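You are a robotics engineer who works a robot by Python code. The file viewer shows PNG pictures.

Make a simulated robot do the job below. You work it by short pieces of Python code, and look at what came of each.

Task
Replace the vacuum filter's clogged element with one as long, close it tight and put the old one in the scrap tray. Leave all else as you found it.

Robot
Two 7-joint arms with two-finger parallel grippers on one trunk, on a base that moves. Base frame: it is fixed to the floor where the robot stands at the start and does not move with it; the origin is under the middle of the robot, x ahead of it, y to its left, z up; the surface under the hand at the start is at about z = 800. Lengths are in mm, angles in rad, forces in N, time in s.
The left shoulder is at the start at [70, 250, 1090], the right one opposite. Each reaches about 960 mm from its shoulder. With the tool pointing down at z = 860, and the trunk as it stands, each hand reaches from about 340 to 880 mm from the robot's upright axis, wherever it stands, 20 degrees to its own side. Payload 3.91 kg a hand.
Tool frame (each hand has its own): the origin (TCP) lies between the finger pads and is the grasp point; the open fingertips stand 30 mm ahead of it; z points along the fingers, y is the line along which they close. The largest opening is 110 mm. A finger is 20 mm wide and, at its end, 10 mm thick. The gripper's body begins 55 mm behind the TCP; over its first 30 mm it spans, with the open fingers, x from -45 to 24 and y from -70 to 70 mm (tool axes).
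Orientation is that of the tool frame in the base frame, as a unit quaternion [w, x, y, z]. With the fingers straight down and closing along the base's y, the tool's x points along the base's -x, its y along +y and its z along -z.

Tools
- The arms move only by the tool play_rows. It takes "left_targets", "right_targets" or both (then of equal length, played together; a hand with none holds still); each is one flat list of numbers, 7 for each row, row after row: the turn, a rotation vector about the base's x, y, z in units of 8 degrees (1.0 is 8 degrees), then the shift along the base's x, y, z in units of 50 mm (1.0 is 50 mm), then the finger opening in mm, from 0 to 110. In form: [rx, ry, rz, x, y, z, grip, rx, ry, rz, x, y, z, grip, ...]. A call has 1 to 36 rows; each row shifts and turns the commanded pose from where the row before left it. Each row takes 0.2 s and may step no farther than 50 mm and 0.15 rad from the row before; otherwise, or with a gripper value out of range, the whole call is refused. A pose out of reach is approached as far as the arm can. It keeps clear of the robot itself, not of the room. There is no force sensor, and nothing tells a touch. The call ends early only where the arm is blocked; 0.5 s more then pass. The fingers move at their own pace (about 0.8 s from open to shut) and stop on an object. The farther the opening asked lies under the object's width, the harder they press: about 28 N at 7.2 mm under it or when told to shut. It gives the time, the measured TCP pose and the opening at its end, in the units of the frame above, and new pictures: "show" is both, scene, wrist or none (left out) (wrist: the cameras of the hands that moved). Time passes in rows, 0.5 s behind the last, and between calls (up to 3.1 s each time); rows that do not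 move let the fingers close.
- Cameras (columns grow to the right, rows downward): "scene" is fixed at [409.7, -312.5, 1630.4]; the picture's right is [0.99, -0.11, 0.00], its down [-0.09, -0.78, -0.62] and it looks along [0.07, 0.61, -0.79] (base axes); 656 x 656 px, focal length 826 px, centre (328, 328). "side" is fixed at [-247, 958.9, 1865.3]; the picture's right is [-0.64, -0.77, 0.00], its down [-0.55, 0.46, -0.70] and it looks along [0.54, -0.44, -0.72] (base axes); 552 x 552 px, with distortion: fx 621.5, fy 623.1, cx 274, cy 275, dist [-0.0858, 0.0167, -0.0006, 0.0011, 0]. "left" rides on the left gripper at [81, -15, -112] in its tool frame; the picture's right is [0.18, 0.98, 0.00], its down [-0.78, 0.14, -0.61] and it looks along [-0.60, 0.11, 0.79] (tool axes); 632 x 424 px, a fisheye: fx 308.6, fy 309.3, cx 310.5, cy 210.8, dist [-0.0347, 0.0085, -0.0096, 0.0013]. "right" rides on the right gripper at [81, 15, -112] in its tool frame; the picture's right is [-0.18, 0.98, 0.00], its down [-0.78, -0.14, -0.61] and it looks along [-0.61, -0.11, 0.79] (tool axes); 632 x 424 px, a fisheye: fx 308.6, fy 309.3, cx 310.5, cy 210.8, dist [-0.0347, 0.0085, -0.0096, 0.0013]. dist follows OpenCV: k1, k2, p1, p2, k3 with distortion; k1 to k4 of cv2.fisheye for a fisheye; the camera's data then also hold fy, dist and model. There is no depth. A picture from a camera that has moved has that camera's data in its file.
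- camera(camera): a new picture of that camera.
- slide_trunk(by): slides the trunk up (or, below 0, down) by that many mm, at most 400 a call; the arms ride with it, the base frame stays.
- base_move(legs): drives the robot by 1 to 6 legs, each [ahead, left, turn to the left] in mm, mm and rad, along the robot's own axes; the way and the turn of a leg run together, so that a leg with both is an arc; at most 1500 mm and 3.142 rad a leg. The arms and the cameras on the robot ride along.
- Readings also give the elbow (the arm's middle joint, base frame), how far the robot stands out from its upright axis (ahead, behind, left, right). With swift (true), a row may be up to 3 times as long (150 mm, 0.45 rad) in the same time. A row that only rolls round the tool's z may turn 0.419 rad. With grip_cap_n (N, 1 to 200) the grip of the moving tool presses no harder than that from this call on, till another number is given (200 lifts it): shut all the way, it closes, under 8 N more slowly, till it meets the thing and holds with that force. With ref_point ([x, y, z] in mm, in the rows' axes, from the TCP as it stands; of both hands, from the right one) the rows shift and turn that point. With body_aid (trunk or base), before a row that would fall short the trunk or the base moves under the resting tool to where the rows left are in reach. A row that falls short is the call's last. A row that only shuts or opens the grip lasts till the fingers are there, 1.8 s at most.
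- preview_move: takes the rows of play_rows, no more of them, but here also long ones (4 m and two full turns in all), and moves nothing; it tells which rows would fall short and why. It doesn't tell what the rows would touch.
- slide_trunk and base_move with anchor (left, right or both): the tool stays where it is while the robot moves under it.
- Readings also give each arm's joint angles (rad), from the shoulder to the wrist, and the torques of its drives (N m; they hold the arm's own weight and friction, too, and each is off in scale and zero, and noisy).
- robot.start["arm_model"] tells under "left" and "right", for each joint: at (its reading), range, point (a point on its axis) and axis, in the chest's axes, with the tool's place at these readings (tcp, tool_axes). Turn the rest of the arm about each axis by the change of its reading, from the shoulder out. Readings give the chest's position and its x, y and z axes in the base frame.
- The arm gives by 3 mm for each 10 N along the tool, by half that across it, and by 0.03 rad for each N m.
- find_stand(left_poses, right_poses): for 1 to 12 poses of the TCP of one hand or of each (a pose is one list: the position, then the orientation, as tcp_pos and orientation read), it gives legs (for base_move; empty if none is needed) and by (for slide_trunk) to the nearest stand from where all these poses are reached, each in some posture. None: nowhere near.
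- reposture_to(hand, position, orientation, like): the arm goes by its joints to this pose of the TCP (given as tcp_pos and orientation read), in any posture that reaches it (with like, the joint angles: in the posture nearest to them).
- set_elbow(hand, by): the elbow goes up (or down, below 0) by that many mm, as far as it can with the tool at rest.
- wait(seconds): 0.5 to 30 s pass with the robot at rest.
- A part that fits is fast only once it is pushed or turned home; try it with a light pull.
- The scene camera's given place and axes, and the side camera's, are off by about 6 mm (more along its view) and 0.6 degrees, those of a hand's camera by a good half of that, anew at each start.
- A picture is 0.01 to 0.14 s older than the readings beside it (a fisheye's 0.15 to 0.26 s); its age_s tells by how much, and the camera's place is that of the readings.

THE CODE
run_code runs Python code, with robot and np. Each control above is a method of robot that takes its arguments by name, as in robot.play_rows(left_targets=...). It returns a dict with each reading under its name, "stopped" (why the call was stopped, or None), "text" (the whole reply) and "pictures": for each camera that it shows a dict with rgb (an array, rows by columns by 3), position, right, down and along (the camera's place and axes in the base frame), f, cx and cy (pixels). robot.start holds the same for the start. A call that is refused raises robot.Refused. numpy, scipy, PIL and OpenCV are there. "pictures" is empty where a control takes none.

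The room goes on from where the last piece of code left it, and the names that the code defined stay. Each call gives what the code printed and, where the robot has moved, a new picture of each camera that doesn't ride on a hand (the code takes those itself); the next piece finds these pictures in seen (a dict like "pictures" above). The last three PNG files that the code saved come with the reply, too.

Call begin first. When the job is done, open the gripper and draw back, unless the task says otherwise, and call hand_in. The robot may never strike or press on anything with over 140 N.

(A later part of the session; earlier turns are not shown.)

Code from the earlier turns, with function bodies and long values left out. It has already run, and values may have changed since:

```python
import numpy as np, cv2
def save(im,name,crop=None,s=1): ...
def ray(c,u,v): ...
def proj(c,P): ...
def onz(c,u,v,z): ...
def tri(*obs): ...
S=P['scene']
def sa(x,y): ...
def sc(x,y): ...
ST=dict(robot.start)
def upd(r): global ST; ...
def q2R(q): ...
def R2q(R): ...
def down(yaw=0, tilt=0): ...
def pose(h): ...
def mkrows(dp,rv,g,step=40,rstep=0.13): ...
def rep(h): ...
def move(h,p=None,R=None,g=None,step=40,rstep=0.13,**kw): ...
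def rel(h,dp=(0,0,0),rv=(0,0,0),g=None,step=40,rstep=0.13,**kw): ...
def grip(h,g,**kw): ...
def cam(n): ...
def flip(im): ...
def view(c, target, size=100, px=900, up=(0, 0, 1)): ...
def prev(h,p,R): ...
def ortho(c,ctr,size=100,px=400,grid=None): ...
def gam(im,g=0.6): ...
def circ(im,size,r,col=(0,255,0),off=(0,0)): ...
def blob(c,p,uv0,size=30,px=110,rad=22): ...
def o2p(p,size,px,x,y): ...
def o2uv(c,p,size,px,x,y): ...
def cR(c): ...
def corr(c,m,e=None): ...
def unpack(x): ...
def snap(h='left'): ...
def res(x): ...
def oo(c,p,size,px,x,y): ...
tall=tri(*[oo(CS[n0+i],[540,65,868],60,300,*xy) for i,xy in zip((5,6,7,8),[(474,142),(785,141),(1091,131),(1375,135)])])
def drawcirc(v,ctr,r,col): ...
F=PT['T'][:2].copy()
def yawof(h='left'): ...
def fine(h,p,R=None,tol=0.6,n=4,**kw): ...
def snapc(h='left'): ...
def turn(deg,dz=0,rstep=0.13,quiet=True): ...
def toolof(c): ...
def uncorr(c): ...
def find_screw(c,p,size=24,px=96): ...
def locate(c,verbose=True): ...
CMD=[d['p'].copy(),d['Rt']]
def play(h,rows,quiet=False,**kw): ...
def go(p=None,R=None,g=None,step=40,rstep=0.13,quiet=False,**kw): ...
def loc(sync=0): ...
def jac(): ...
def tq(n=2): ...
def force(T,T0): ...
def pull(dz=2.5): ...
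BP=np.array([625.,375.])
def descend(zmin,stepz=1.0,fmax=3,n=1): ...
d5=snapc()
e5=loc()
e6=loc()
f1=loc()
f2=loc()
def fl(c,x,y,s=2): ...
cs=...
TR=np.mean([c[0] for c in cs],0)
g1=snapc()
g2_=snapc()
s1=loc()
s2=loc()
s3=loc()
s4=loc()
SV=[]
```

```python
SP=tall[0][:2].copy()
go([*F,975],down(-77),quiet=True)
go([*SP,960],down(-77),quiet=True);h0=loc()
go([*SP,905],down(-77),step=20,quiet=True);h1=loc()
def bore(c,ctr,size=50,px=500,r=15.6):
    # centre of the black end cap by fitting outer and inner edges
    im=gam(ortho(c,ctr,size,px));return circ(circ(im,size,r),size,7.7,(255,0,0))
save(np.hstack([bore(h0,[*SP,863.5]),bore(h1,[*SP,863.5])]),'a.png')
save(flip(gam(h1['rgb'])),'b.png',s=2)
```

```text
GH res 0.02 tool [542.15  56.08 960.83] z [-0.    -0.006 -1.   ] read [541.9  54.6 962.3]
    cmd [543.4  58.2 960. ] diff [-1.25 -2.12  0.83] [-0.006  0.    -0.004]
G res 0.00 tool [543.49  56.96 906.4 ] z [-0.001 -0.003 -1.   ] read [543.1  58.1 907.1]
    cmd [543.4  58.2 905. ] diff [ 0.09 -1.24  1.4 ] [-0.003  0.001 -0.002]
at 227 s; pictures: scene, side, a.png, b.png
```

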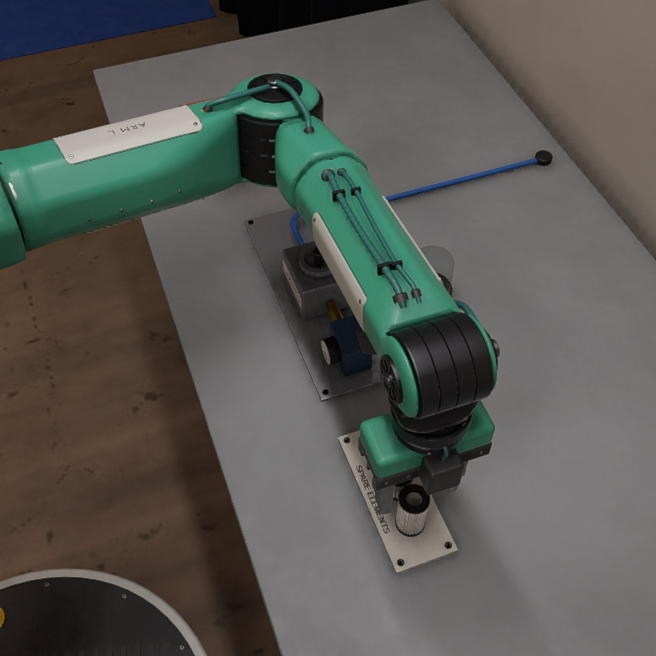

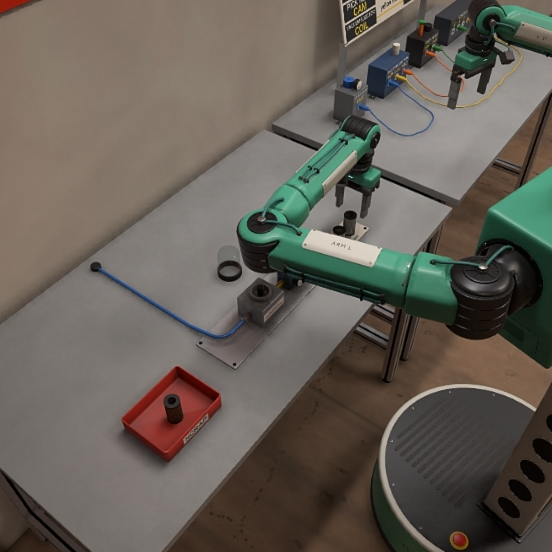

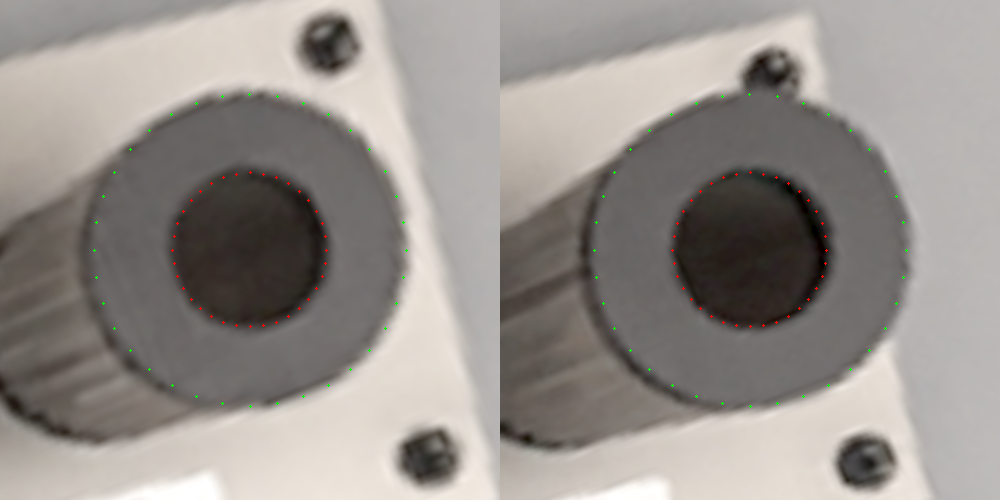

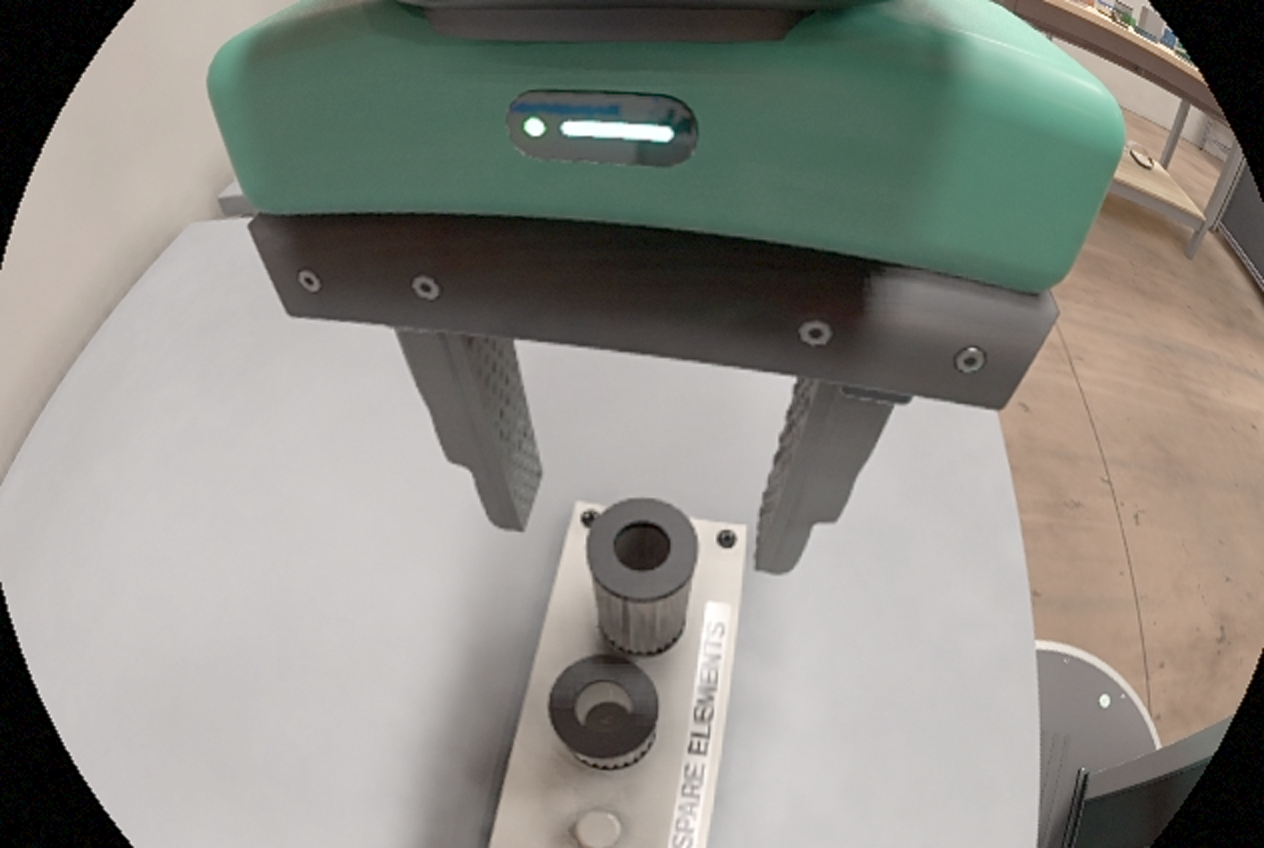

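```python
CMD[0]=CMD[0]+np.array([0,-1.4,1.2])
go([*SP,875],down(-77),step=15,g=52,quiet=True)
go([*SP,859.5],down(-77),step=8,quiet=True);h2=loc()
T0=tq(3)
grip('left',0,grip_cap_n=15);print(force(tq(),T0).round(1))
for i in range(3):
    rel('left',(0,0,3),quiet=True);f=force(tq(1),T0);print(CMD[0][2].round(1),ST['left_tcp_pos'],f[:3].round(1))
    if f[2]<-12:break
else:
    go([*SP,900],step=8,quiet=True)
    go([*SP,975],step=25,quiet=True)
h3=loc()
save(np.hstack([flip(gam(x['rgb']))[175:325,260:390] for x in (f2,h3)]),'a.png',s=6)
```

```text
res -1.00 tool [543.65  59.18 860.82] z [-0.005 -0.003 -1.   ] read [542.3  59.1 860.2]
    cmd [543.4  58.2 859.5] diff [0.25 0.98 1.32] [-0.003  0.005 -0.003]
left t 233.0 pos [542.3  58.8 859.9] yaw -77.1 z [-0.002  0.001 -1.   ] w 31.5 j [1.412, 0.471, -1.484, 1.808, 1.435, -1.618, -0.017] tq [22.78, 0.49, 8.54, 0.34, -0.04, -0.03, -0.1] stopped None
[ 0.1 -0.3  0.   0.   0.  -0. ]
862.5 [541.9, 59.1, 862.4] [ 0.  -0.   0.4]
865.5 [543.6, 59.6, 866.5] [-0.6  0.8  0.3]
868.5 [542.7, 58.5, 869.0] [-0.4 -0.2  0.3]
G res 0.00 tool [543.85  59.17 972.01] z [-0.004  0.001 -1.   ] read [543.   58.6 972.6]
    cmd [543.4  58.2 975. ] diff [ 0.45  0.97 -2.99] [ 0.001  0.004 -0.001]
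at 240 s; pictures: scene, side, a.png
```

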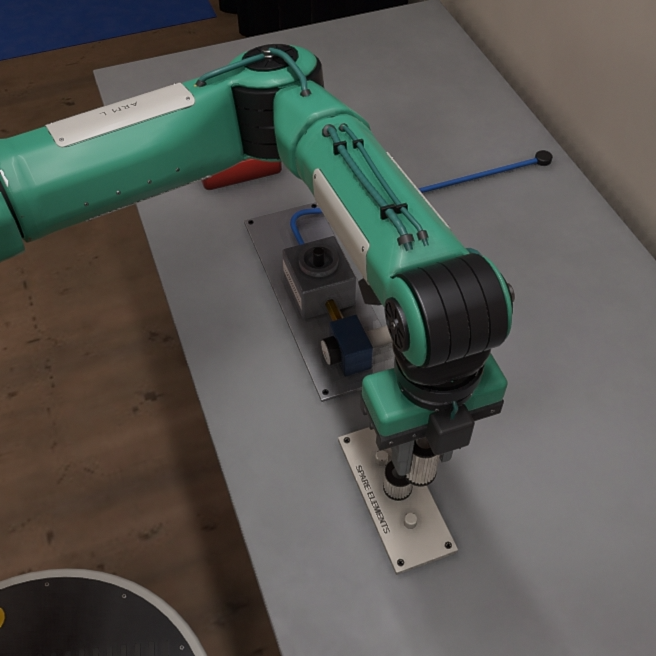

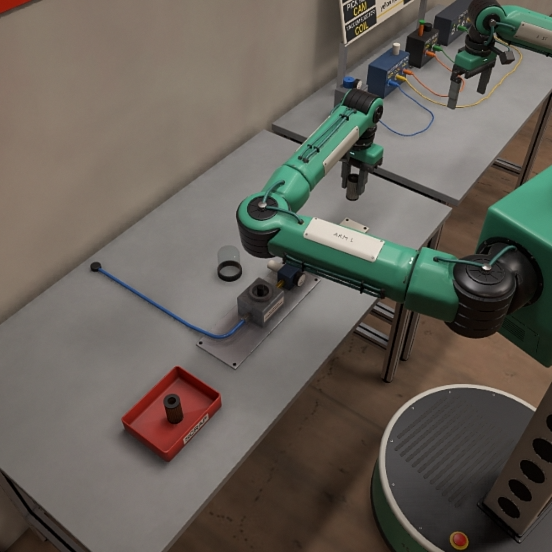

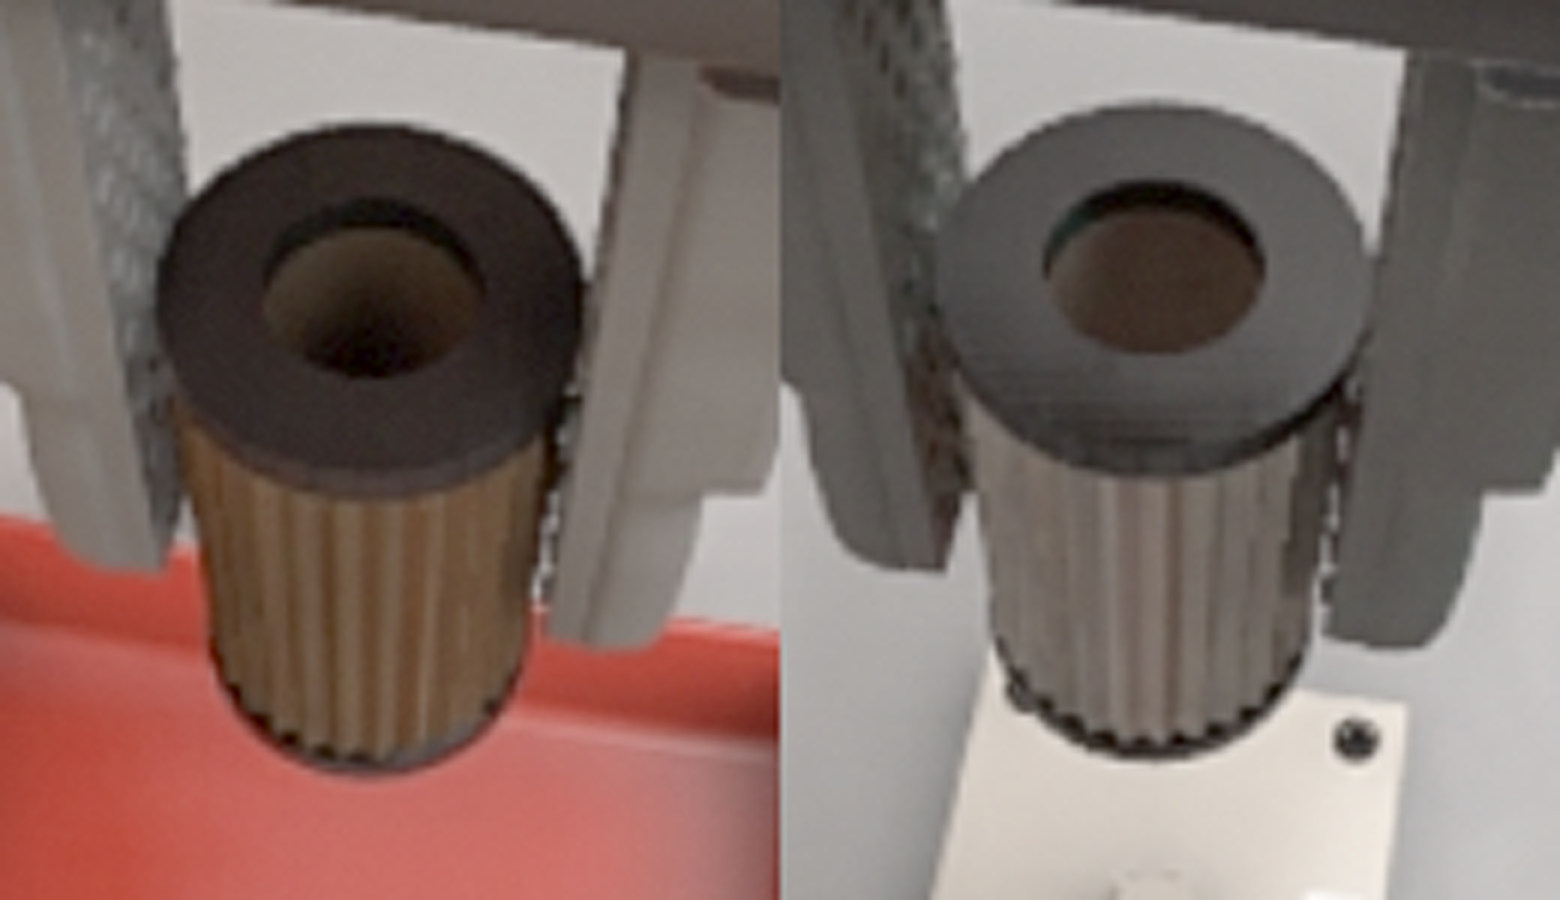

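```python
go([*SP,985],down(13),quiet=True)
TG=F-1.5*np.array([np.cos(np.radians(13)),np.sin(np.radians(13))])
go([*TG,985],down(13),step=30,quiet=True)
go([*TG,950],step=15,quiet=True);k1=loc(1.0)
go([*TG,940],down(13),step=5,quiet=True);k2=loc(0.7)
def toolcirc(v,c,off,z,r,col):
    a=np.radians(np.arange(0,360,6));pts=c['p']+c['Rt'].apply(np.stack([off[0]+r*np.cos(a),off[1]+r*np.sin(a),np.full(len(a),z)],1))
    for u,w in proj(v,pts): cv2.circle(v['rgb'],(int(round(u)),int(round(w))),1,col,-1)
vs=[]
for c,off,zt in ((e6,(0,-.2),-3.5),(k2,(-1.5,-.2),-3.9)):
    v=view(c,c['p']+[0,0,-30],85,800);v['rgb']=gam(v['rgb'])
    toolcirc(v,c,off,zt,15.8,(0,255,0));toolcirc(v,c,off,zt,7.8,(0,255,0));toolcirc(v,c,off,zt+57,15.8,(255,0,0));drawcirc(v,[*F,867],24.5,(0,255,255));vs.append(v['rgb'])
save(np.hstack(vs),'a.png')
```

```text
ABCDEF res 0.06 tool [480.1  394.52 950.6 ] z [-0.001 -0.001 -1.   ] read [480.5 393.8 951.7]
    cmd [480.65 393.22 950.  ] diff [-0.55  1.3   0.6 ] [-0.001  0.001 -0.005]
ABCDEF res 0.10 tool [480.77 393.19 939.82] z [ 0.001 -0.    -1.   ] read [479.2 391.7 940.3]
    cmd [480.65 393.22 940.  ] diff [ 0.12 -0.03 -0.18] [-0.    -0.001  0.   ]
at 250 s; pictures: scene, side, a.png
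```

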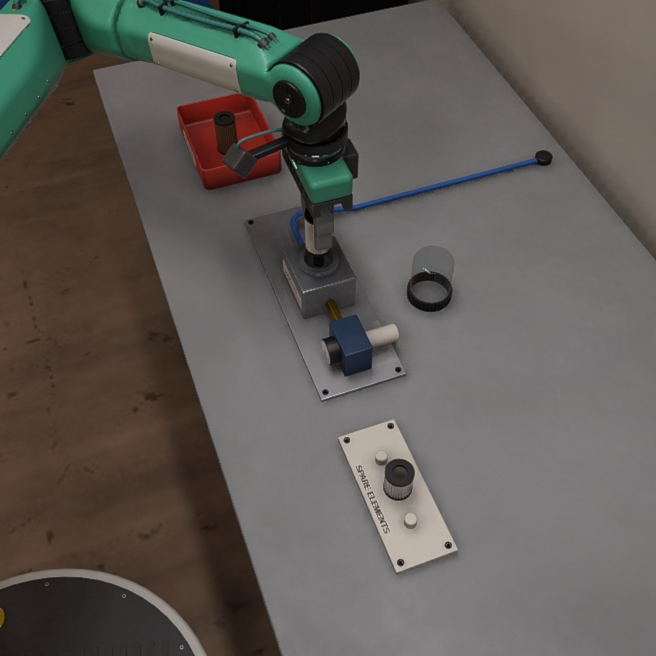

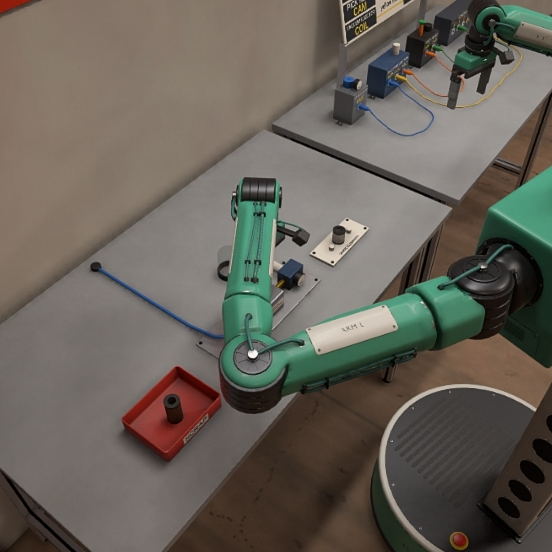

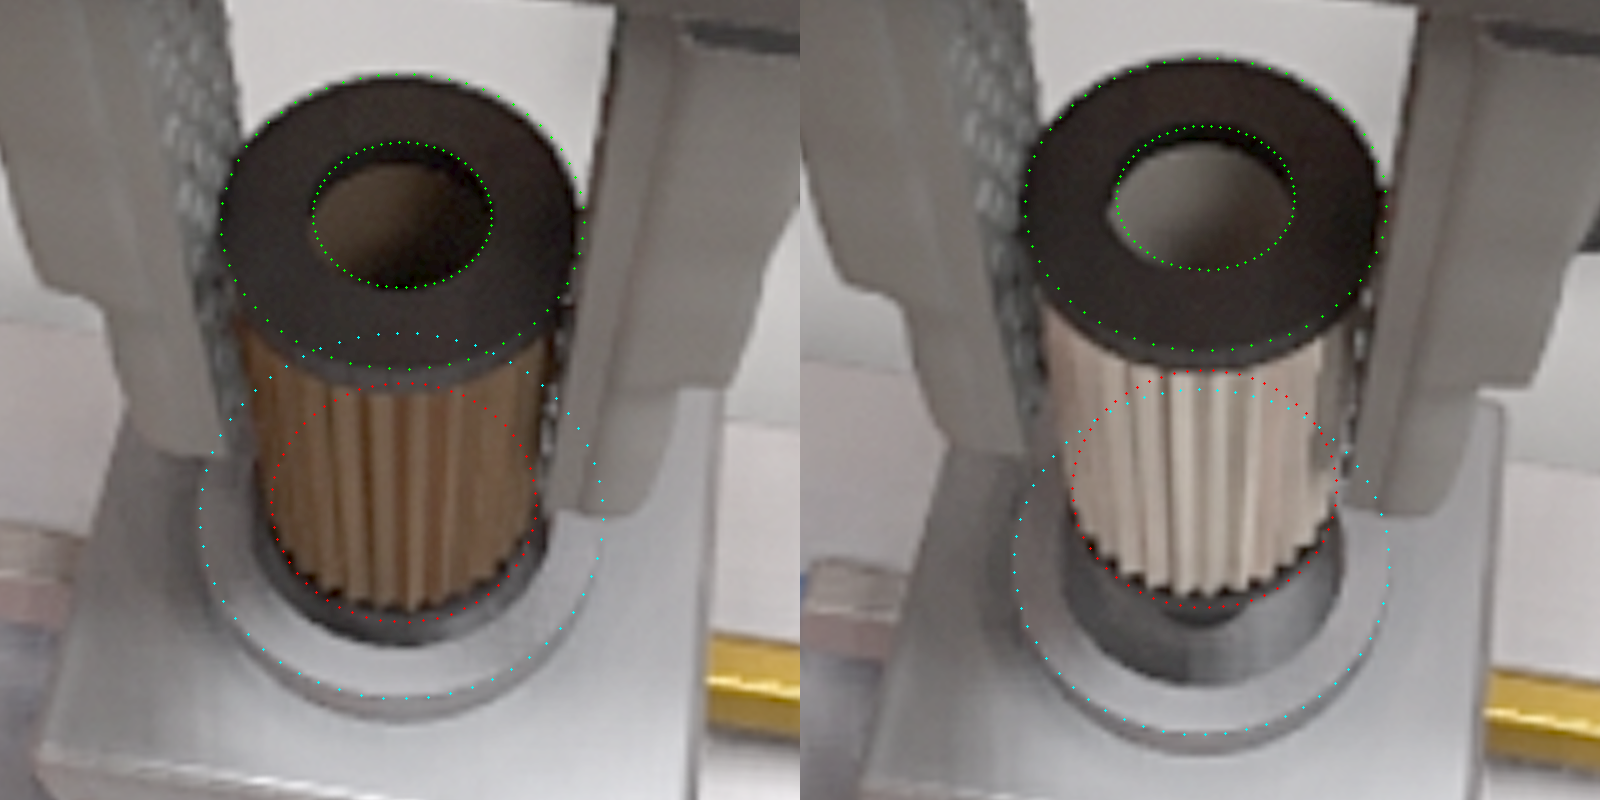

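```python
go([*TG,936],quiet=True)
descend(908,2,fmax=5)
k3=loc()
save(np.hstack([flip(gam(x['rgb']))[175:345,240:410] for x in (e5,k3)]),'a.png',s=4.5)
```

```text
z cmd 934.0 read 934.1 [0.3 0.4 0.2]
z cmd 932.0 read 932.4 [ 0.7 -0.2 -0.3]
z cmd 930.0 read 930.9 [ 0.1 -0.3 -0.4]
z cmd 928.0 read 927.5 [-0.3  0.1  0.1]
z cmd 926.0 read 927.9 [-0.8  0.6  0.3]
z cmd 924.0 read 925.1 [ 0.6 -0.4  0.3]
z cmd 922.0 read 922.2 [ 0.9 -0.6  0. ]
z cmd 920.0 read 921.2 [0.4 0.1 0.6]
z cmd 918.0 read 918.4 [-2.6  1.4  0.9]
z cmd 916.0 read 918.0 [-2.3  1.4  1.7]
z cmd 914.0 read 914.9 [-2.4  1.3  1.2]
z cmd 912.0 read 913.1 [-1.6 -0.1  0.2]
z cmd 910.0 read 911.6 [-1.6 -0.3  2.8]
z cmd 908.0 read 911.6 [-2.6  0.   7.1]
ABCDEF res 0.12 tool [481.76 392.78 911.45] z [-0.001 -0.001 -1.   ] read [481.2 392.4 911.6]
    cmd [480.65 393.22 908.  ] diff [ 1.12 -0.44  3.45] [-0.001  0.002 -0.   ]
at 267 s; pictures: scene, side, a.png
```

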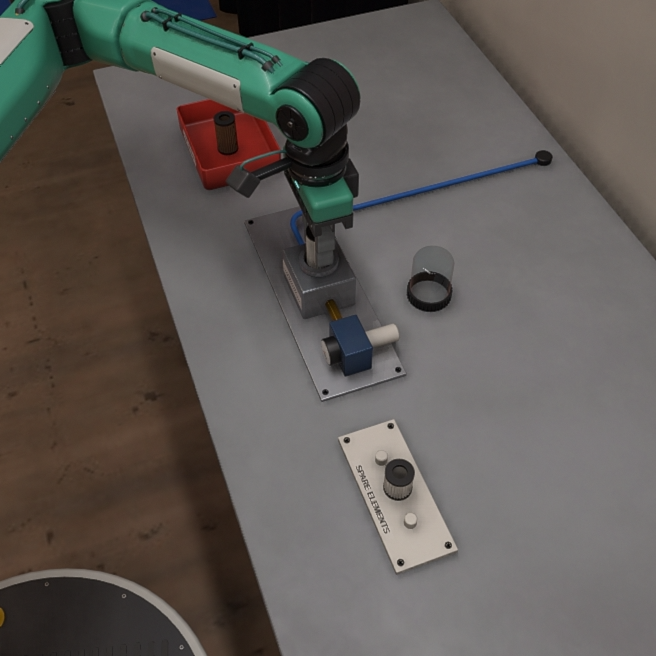

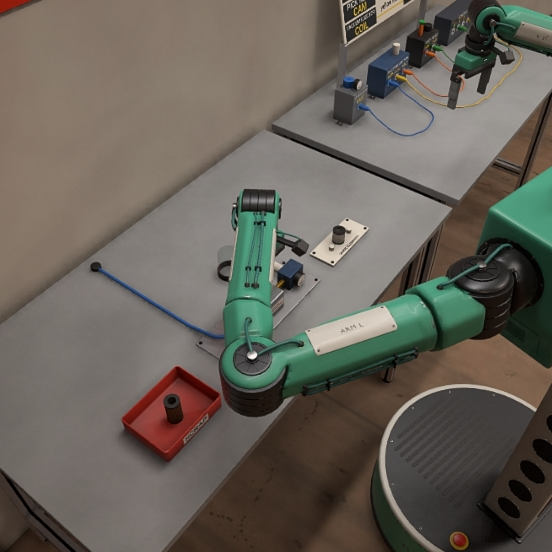

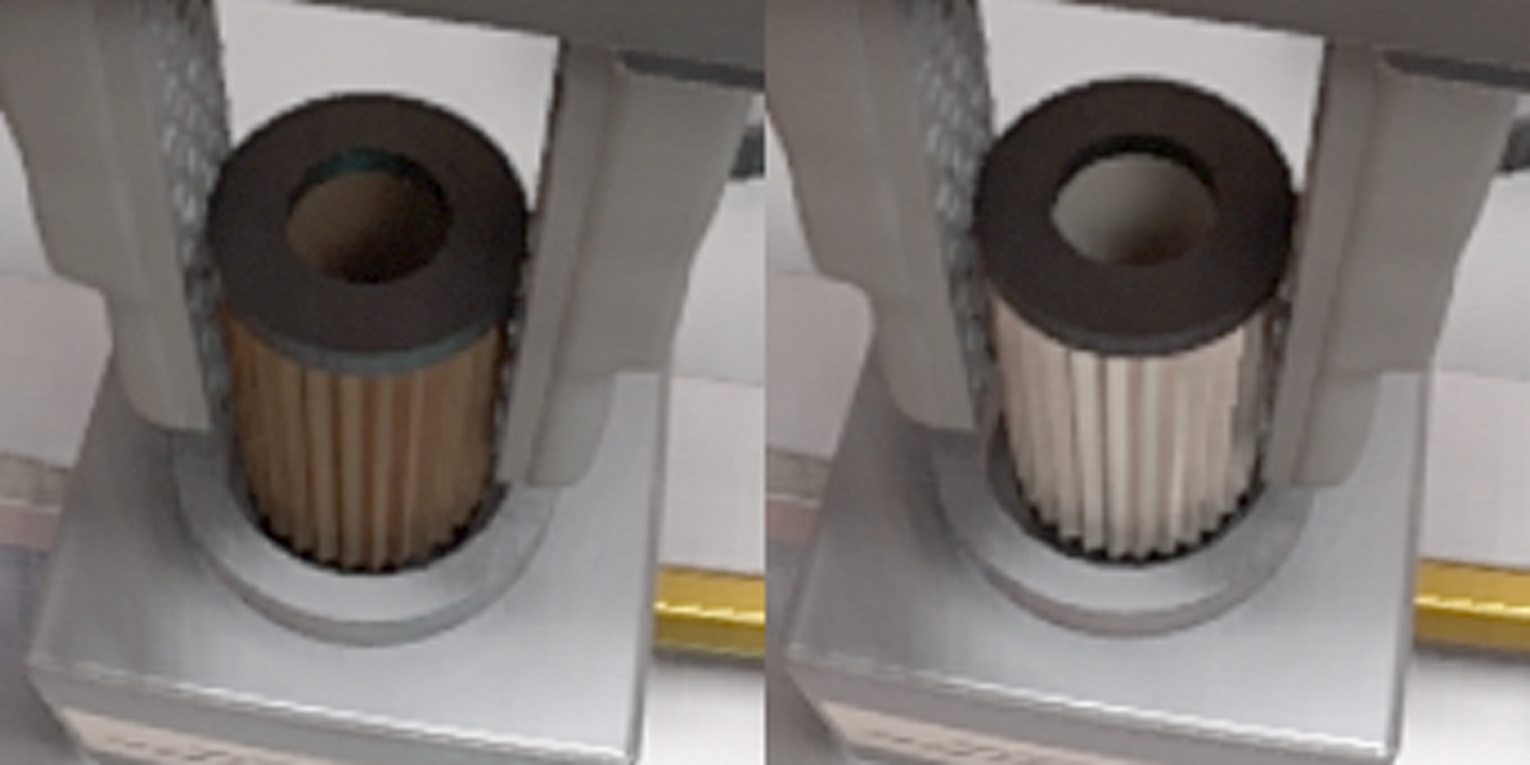

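```python
rel('left',(-0.3,0,2.5),quiet=True)
grip('left',37,quiet=True,grip_cap_n=200);grip('left',60,quiet=True)
go([*TG,975],step=15,quiet=True);m1=loc()
go([*F,975],down(-165),g=85,quiet=True);m2=loc(0.7)
save(np.hstack([bore(m1,[*F,916]),bore(m2,[*F,916])]),'a.png')
go([*BP,975],down(-50),quiet=True)
go([*BP,915],step=20,quiet=True);m3=loc()
go([*BP,850],step=15,quiet=True)
go([*BP,832.5],step=8,quiet=True);m4=loc()
save(np.hstack([flip(gam(x['rgb']))[160:345,215:435] for x in (d5,m4)]),'b.png',s=3.5)
```

```text
ABCDEFH res 0.05 tool [482.57 393.13 975.06] z [ 0.006 -0.003 -1.   ] read [482.3 393.3 974.5]
    cmd [480.65 393.22 975.  ] diff [ 1.92 -0.09  0.06] [-0.003 -0.005 -0.001]
ABCDEFGH res 0.15 tool [485.15 392.34 974.7 ] z [-0.008 -0.003 -1.   ] read [484.1 391.1 974.4]
    cmd [482.11 393.56 975.  ] diff [ 3.04 -1.21 -0.3 ] [-0.003  0.008 -0.001]
BEFH res 0.04 tool [627.77 374.94 914.76] z [-0.006  0.004 -1.   ] read [627.  374.9 913.8]
    cmd [625. 375. 915.] diff [ 2.77 -0.06 -0.24] [0.004 0.006 0.002]
 res -1.00 tool [625.57 375.6  832.83] z [-0.006  0.005 -1.   ] read [625.1 373.6 833.1]
    cmd [625.  375.  832.5] diff [0.57 0.6  0.33] [0.005 0.006 0.001]
at 285 s; pictures: scene, side, a.png, b.png
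```

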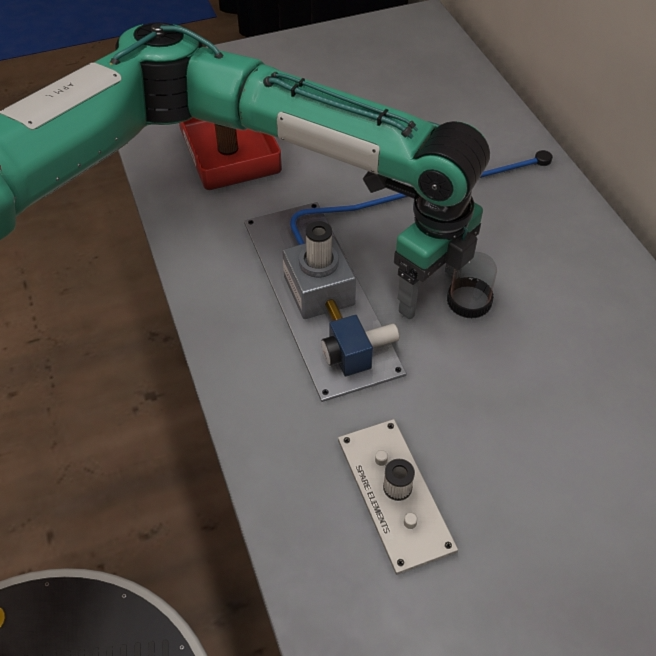

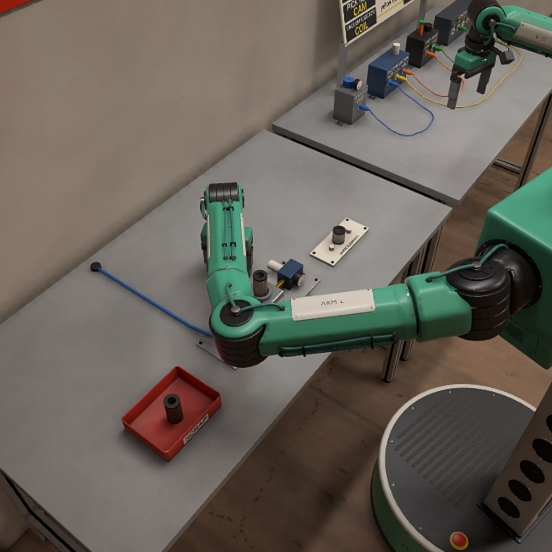

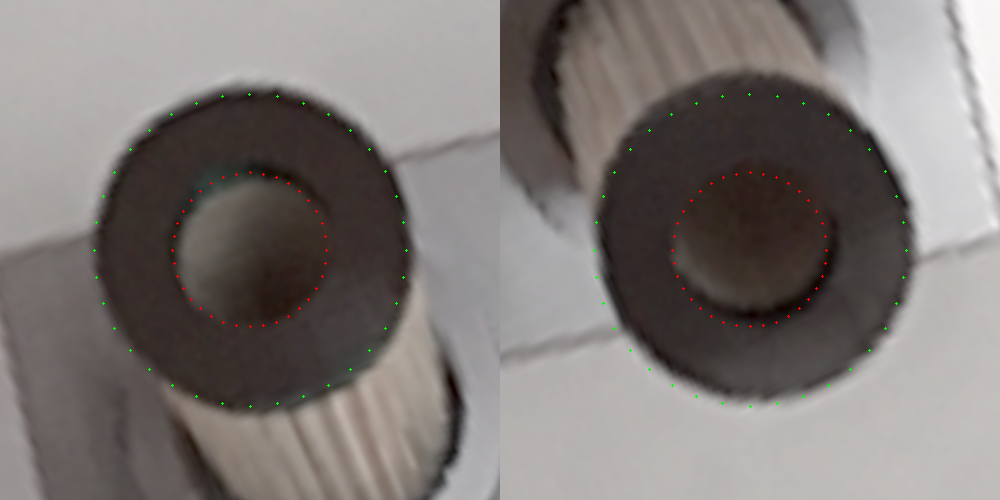

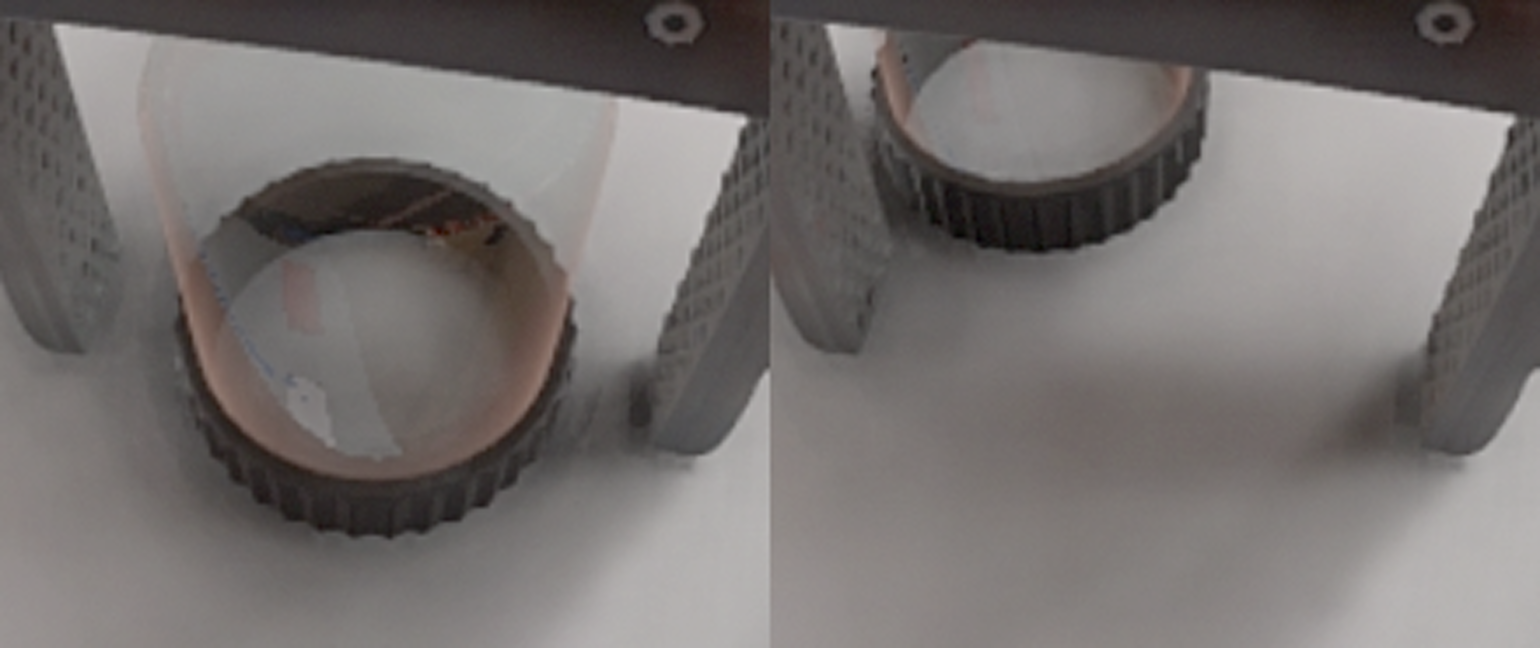

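```python
rep('left')
ims=[]
for c in (k3,m1,m2,m3,m4):
    o=gam(ortho(c,[640,370,807],200,500));circ(o,200,28.5,off=(-15,5));ims.append(o)
o=gam(ortho(seen['scene'],[640,370,807],200,500));circ(o,200,28.5,off=(-15,5));ims.append(o)
save(np.vstack([np.hstack(ims[:3]),np.hstack(ims[3:])]),'a.png')
save(flip(gam(m3['rgb'])),'b.png',s=2)
```

```text
left t 285.2 pos [625.1 373.6 833.1] yaw -49.9 z [-0.005  0.004 -1.   ] w 84.6 j [1.309, 0.965, -1.361, 1.585, 1.421, -1.569, -0.265] tq [21.17, 4.58, 8.6, 0.42, -0.07, 0.0, -0.03] stopped None
at 285 s; pictures: a.png, b.png
```

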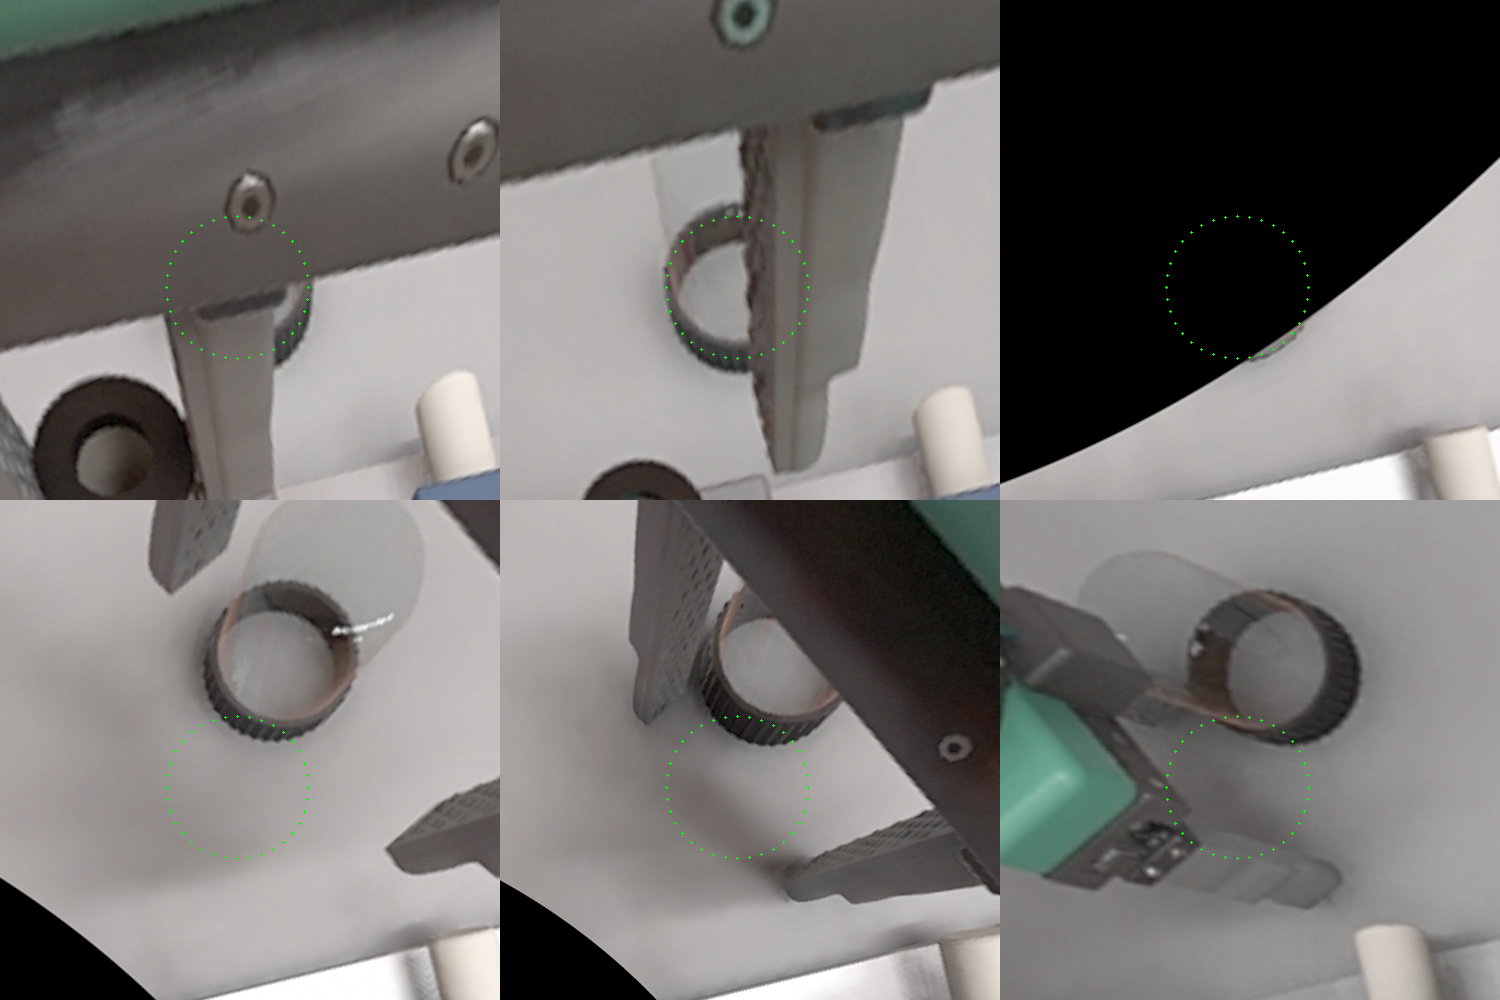

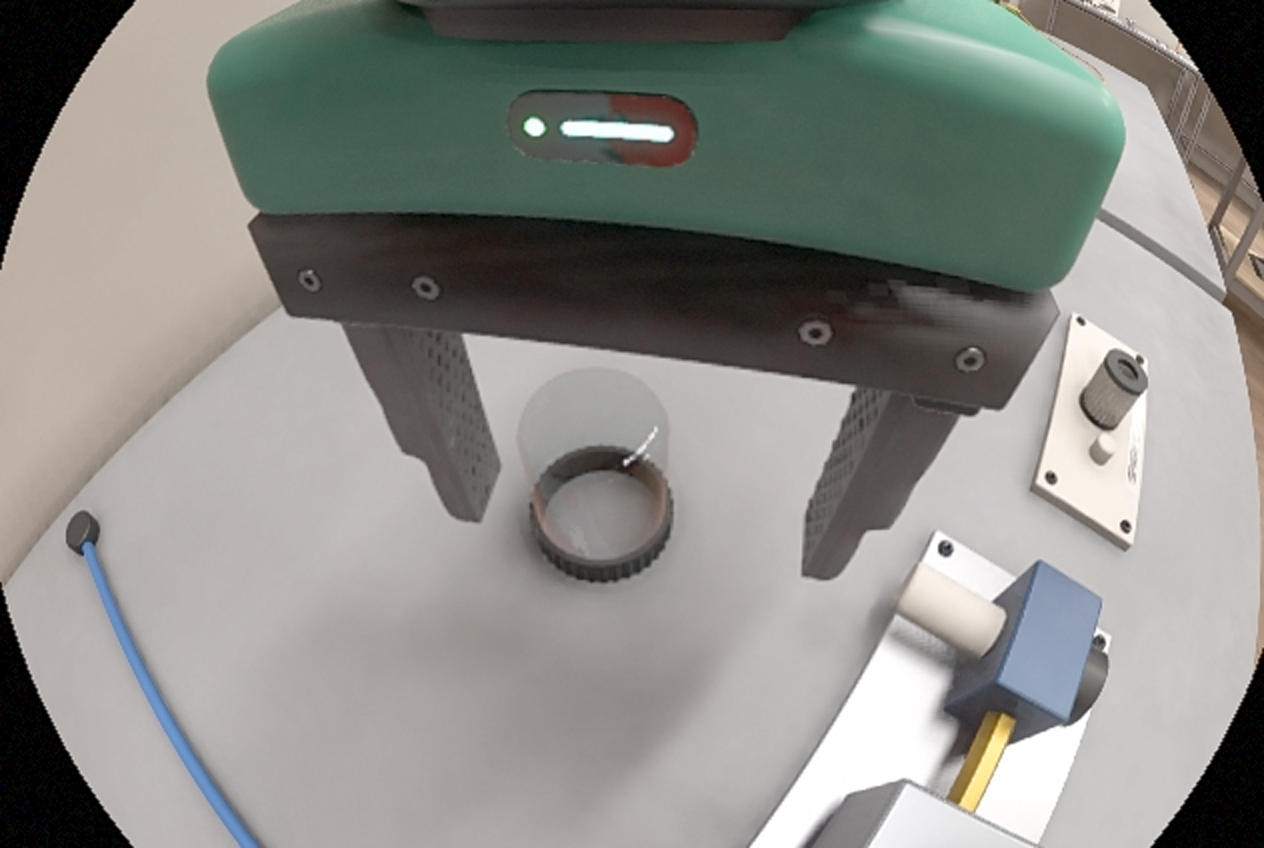

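```python
go([*BP,925],step=15,quiet=True)
B2=np.array([675.,359.])
go([*B2,925],down(-50),step=20,quiet=True);n1=loc()
ims=[]
for z in (814.5,799.5):
    o=gam(ortho(n1,[*B2,z],80,800));circ(o,80,28.3);ims.append(o)
save(np.hstack(ims),'a.png')
```

```text
BEFGH res 0.05 tool [676.78 358.54 925.44] z [-0.005  0.007 -1.   ] read [675.3 358.  924.6]
    cmd [675. 359. 925.] diff [ 1.78 -0.46  0.44] [0.007 0.005 0.001]
at 289 s; pictures: scene, side, a.png
```

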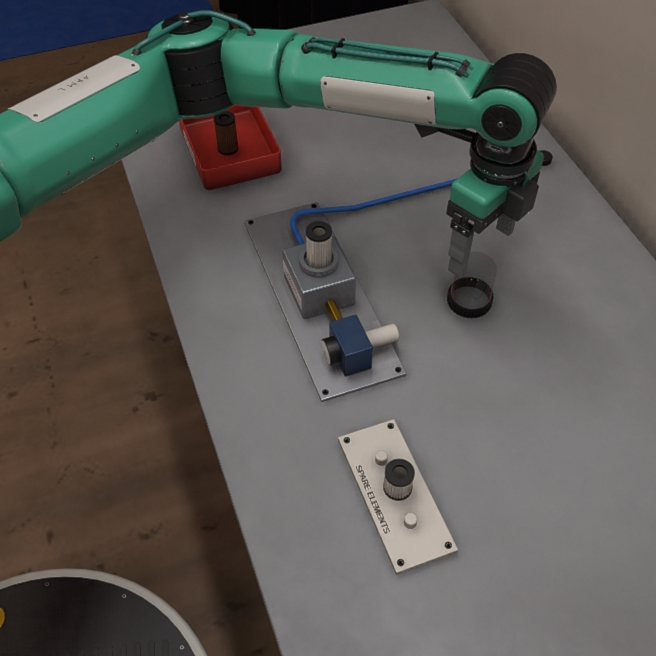

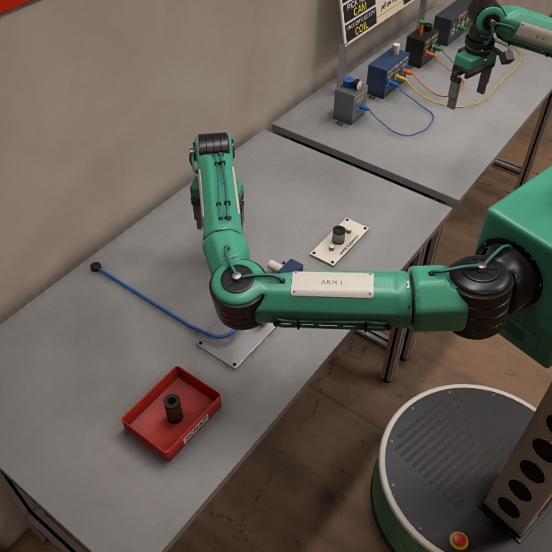

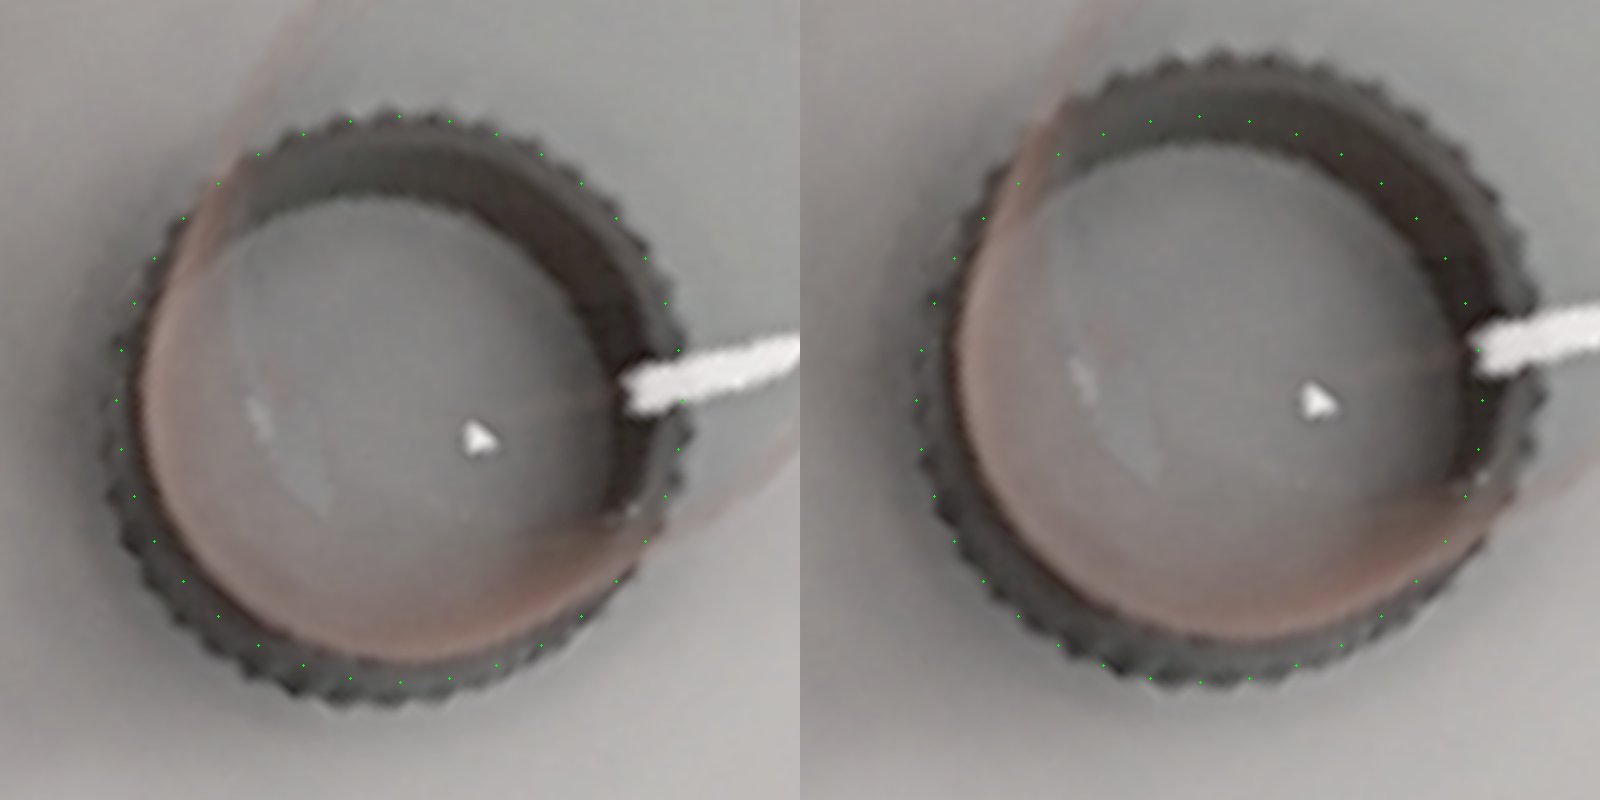

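```python
CMD[0]=CMD[0]+0.8*(n1['p']-CMD[0]);CMD[1]=n1['Rt']
B2=np.array([675.3,358.5])
go([*B2,905],down(-50),step=10,quiet=True);n2=loc()
o=gam(ortho(n2,[*B2,814.5],80,400));circ(o,80,28.3);save(o,'b.png')
dark=ortho(n2,[*B2,807],80,400).mean(2);ys,xs=np.nonzero(dark<45);print(xs.mean(),ys.mean(),len(xs))
if abs(xs.mean()-200)<40 and abs(ys.mean()-200)<40:
    go([*B2,850],step=15,quiet=True)
    go([*B2,833],step=8,quiet=True);n3=loc()
    save(np.hstack([flip(gam(x['rgb']))[160:345,215:435] for x in (d5,n3)]),'a.png',s=3.5)
```

```text
BEFH res 0.02 tool [674.41 359.63 905.  ] z [ 0.001 -0.005 -1.   ] read [674.2 358.9 904. ]
    cmd [675.3 358.5 905. ] diff [-0.89  1.13 -0.  ] [-0.005 -0.001  0.002]
211.55621890547263 185.57149964463397 28140
 res -1.00 tool [674.69 360.15 832.35] z [ 0.001 -0.005 -1.   ] read [673.4 358.6 833.1]
    cmd [675.3 358.5 833. ] diff [-0.61  1.65 -0.65] [-0.005 -0.001  0.003]
at 294 s; pictures: scene, side, b.png, a.png
```

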